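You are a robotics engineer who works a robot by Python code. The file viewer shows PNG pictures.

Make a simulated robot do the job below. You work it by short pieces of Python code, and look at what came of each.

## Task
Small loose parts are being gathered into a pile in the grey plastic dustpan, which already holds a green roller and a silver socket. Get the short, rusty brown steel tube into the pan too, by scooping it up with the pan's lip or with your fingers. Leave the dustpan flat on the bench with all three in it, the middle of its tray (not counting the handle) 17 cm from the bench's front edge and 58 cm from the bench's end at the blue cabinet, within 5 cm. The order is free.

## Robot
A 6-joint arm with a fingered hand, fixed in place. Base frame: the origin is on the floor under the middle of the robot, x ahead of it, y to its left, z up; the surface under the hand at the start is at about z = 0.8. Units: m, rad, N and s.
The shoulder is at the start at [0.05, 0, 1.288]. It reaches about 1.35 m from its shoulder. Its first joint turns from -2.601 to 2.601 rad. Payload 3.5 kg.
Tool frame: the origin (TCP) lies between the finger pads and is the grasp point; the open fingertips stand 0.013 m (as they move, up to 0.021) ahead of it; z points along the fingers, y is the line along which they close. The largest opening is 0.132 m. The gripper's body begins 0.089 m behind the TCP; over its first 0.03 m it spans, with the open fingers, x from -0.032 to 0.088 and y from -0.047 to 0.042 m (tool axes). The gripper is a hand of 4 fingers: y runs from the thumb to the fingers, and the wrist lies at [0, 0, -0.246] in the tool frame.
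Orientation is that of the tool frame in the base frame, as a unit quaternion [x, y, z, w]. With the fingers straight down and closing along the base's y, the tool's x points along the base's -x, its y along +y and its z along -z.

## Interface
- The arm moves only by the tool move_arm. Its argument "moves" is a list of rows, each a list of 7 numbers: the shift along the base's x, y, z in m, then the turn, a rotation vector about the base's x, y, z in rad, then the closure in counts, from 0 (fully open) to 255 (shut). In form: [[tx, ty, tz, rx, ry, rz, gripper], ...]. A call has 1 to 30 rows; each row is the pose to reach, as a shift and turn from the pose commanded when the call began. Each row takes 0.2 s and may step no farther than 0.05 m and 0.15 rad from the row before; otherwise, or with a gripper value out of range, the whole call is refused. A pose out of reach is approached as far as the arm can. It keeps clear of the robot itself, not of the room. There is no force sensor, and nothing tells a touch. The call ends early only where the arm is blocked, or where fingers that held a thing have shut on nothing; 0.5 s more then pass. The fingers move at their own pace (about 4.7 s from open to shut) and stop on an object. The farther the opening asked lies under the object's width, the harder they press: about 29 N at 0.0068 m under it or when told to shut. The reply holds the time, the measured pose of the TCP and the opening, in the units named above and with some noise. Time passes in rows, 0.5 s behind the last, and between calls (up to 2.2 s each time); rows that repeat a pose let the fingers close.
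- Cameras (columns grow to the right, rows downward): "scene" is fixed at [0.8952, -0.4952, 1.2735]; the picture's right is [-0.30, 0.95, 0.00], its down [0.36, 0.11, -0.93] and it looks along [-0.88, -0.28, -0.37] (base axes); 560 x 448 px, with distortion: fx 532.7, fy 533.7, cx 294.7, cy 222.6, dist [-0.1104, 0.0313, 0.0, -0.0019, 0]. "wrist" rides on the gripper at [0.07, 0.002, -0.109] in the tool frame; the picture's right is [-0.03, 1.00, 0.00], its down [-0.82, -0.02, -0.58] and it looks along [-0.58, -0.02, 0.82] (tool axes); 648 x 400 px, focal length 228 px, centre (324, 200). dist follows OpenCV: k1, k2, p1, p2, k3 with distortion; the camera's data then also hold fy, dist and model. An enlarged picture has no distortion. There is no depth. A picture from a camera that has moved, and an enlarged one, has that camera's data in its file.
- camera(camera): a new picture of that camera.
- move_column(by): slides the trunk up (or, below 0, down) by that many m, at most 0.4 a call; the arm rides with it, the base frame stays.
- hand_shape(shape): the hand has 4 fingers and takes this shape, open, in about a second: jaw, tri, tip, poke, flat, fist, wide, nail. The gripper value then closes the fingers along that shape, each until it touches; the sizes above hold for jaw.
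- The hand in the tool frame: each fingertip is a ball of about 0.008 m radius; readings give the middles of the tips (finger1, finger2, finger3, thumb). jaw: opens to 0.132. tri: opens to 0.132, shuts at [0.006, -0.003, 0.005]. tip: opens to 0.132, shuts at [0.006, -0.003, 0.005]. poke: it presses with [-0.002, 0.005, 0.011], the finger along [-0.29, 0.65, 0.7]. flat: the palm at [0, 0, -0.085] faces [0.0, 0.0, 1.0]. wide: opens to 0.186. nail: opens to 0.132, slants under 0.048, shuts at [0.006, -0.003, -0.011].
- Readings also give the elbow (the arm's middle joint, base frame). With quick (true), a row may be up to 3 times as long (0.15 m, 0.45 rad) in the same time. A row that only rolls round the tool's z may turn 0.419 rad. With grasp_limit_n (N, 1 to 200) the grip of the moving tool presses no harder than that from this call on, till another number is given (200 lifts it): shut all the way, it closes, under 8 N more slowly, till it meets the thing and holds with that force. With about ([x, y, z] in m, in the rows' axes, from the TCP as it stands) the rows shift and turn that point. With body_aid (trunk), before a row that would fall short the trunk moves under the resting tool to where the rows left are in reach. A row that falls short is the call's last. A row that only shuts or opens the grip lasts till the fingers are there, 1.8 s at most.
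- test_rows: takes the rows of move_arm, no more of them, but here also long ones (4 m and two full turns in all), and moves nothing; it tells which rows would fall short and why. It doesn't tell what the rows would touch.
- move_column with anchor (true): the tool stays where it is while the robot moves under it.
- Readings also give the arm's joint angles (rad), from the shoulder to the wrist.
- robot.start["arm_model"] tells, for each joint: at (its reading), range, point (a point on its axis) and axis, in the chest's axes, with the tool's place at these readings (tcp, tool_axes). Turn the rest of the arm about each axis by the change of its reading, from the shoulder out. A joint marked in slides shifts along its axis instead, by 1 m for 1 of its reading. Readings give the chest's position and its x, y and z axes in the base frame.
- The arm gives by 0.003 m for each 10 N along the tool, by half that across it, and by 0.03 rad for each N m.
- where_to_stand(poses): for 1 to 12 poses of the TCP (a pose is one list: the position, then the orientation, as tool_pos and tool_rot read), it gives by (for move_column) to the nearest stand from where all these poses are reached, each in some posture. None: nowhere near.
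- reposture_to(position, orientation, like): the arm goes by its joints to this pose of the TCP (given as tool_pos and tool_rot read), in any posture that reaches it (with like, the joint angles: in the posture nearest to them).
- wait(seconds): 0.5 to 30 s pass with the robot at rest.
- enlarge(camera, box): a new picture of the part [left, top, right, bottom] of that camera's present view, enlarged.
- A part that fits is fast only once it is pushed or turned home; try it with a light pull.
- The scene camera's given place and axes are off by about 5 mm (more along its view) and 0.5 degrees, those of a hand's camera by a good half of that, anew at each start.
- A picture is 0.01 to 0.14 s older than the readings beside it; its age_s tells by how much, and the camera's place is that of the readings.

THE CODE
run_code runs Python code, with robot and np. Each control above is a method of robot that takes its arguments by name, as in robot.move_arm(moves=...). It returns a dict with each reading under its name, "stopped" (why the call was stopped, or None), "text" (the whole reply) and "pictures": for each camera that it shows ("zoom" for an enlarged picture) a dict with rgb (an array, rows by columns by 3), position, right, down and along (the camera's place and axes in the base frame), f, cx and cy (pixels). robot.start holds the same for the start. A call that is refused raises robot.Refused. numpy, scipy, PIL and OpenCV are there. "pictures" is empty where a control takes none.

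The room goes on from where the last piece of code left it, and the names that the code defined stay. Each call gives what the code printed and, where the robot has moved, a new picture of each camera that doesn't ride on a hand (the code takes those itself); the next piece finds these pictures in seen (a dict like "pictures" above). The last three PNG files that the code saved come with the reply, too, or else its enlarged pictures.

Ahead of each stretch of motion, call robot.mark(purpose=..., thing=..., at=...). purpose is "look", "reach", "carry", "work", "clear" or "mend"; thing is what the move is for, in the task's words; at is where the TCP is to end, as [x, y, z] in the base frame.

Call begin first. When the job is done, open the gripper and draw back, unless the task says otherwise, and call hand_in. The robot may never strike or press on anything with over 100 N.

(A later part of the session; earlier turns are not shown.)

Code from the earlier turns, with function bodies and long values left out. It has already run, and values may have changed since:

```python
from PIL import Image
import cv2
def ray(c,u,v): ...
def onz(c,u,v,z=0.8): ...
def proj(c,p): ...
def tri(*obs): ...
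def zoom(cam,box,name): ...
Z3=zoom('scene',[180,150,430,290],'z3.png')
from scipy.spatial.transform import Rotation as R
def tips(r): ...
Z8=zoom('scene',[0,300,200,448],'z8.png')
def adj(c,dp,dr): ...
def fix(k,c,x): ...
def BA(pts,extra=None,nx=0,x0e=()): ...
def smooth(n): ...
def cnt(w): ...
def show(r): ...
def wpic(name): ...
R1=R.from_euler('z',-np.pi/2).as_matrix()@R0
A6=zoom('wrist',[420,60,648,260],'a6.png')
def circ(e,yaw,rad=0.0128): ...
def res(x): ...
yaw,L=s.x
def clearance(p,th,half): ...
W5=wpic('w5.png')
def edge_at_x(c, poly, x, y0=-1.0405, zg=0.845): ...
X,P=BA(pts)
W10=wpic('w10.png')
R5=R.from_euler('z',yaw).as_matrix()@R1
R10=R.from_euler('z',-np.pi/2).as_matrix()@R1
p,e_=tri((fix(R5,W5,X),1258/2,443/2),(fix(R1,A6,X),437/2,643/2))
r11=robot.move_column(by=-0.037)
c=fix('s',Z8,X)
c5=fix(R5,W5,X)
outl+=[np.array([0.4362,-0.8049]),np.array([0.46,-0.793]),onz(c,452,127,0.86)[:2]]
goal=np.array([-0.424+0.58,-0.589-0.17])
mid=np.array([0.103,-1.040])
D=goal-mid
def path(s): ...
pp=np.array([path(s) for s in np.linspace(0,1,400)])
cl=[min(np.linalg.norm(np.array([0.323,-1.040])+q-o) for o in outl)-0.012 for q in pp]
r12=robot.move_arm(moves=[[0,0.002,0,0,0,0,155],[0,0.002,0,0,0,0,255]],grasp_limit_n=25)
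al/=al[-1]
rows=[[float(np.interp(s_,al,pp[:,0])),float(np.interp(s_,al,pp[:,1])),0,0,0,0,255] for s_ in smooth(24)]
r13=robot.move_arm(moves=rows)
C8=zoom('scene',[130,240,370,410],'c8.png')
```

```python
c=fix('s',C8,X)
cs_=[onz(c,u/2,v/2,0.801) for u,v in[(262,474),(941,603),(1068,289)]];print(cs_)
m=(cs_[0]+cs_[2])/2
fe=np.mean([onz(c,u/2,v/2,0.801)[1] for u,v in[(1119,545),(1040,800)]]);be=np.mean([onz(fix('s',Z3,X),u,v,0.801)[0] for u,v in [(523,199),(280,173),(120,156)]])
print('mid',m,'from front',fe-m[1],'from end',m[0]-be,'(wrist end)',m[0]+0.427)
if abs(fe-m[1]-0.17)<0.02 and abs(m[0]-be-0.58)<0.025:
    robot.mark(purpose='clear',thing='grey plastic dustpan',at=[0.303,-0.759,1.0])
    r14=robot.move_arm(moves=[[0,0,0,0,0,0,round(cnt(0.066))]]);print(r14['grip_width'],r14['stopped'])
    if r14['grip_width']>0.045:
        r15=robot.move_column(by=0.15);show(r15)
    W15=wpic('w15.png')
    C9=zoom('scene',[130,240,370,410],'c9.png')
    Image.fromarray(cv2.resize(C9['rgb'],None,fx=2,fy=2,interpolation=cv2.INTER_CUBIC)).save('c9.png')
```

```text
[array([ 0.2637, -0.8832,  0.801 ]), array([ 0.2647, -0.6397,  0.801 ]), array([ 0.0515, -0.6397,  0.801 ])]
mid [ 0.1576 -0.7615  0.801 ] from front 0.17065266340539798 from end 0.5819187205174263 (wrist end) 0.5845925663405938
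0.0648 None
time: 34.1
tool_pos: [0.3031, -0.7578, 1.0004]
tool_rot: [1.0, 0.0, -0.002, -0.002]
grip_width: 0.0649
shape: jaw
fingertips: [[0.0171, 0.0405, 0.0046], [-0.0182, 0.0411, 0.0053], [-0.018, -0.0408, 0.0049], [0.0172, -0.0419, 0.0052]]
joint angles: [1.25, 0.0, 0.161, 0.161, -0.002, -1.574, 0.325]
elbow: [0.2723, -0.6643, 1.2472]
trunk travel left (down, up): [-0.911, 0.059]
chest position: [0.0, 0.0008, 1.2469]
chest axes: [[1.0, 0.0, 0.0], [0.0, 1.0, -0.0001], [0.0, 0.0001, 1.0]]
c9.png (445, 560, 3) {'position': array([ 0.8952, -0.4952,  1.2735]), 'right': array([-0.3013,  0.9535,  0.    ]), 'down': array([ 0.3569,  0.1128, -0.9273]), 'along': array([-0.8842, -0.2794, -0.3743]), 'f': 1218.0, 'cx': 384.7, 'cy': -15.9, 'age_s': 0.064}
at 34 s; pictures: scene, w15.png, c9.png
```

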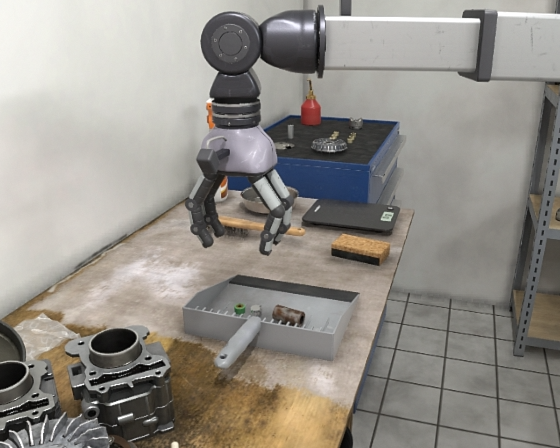

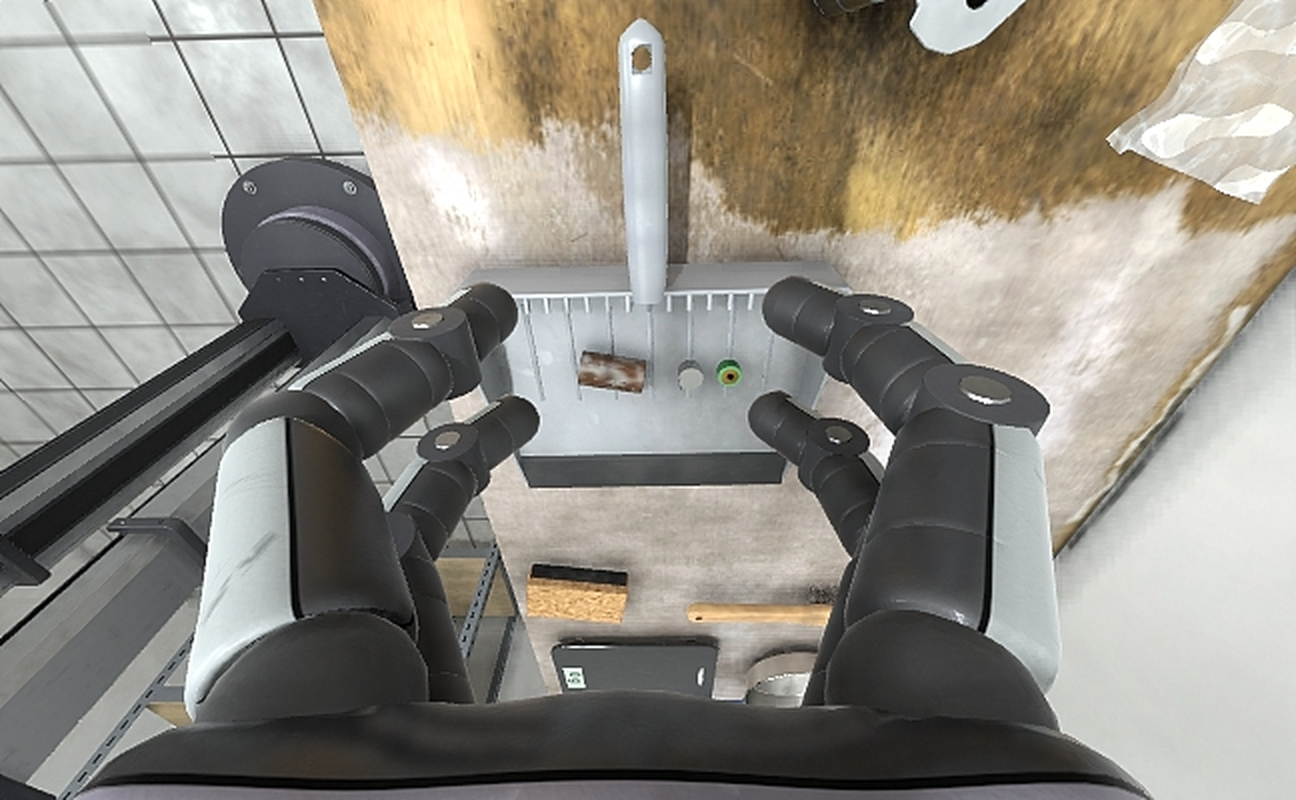

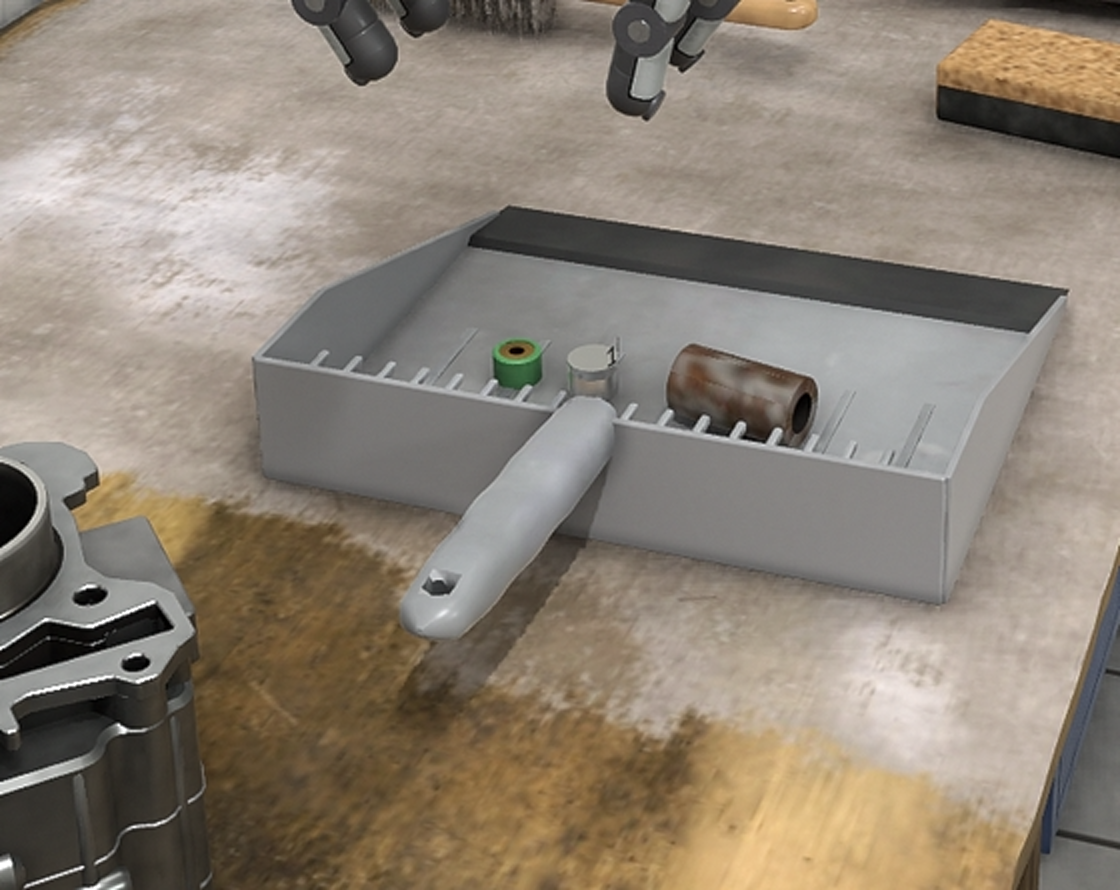

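Request:
hand_in()

```text
Handed in.
```

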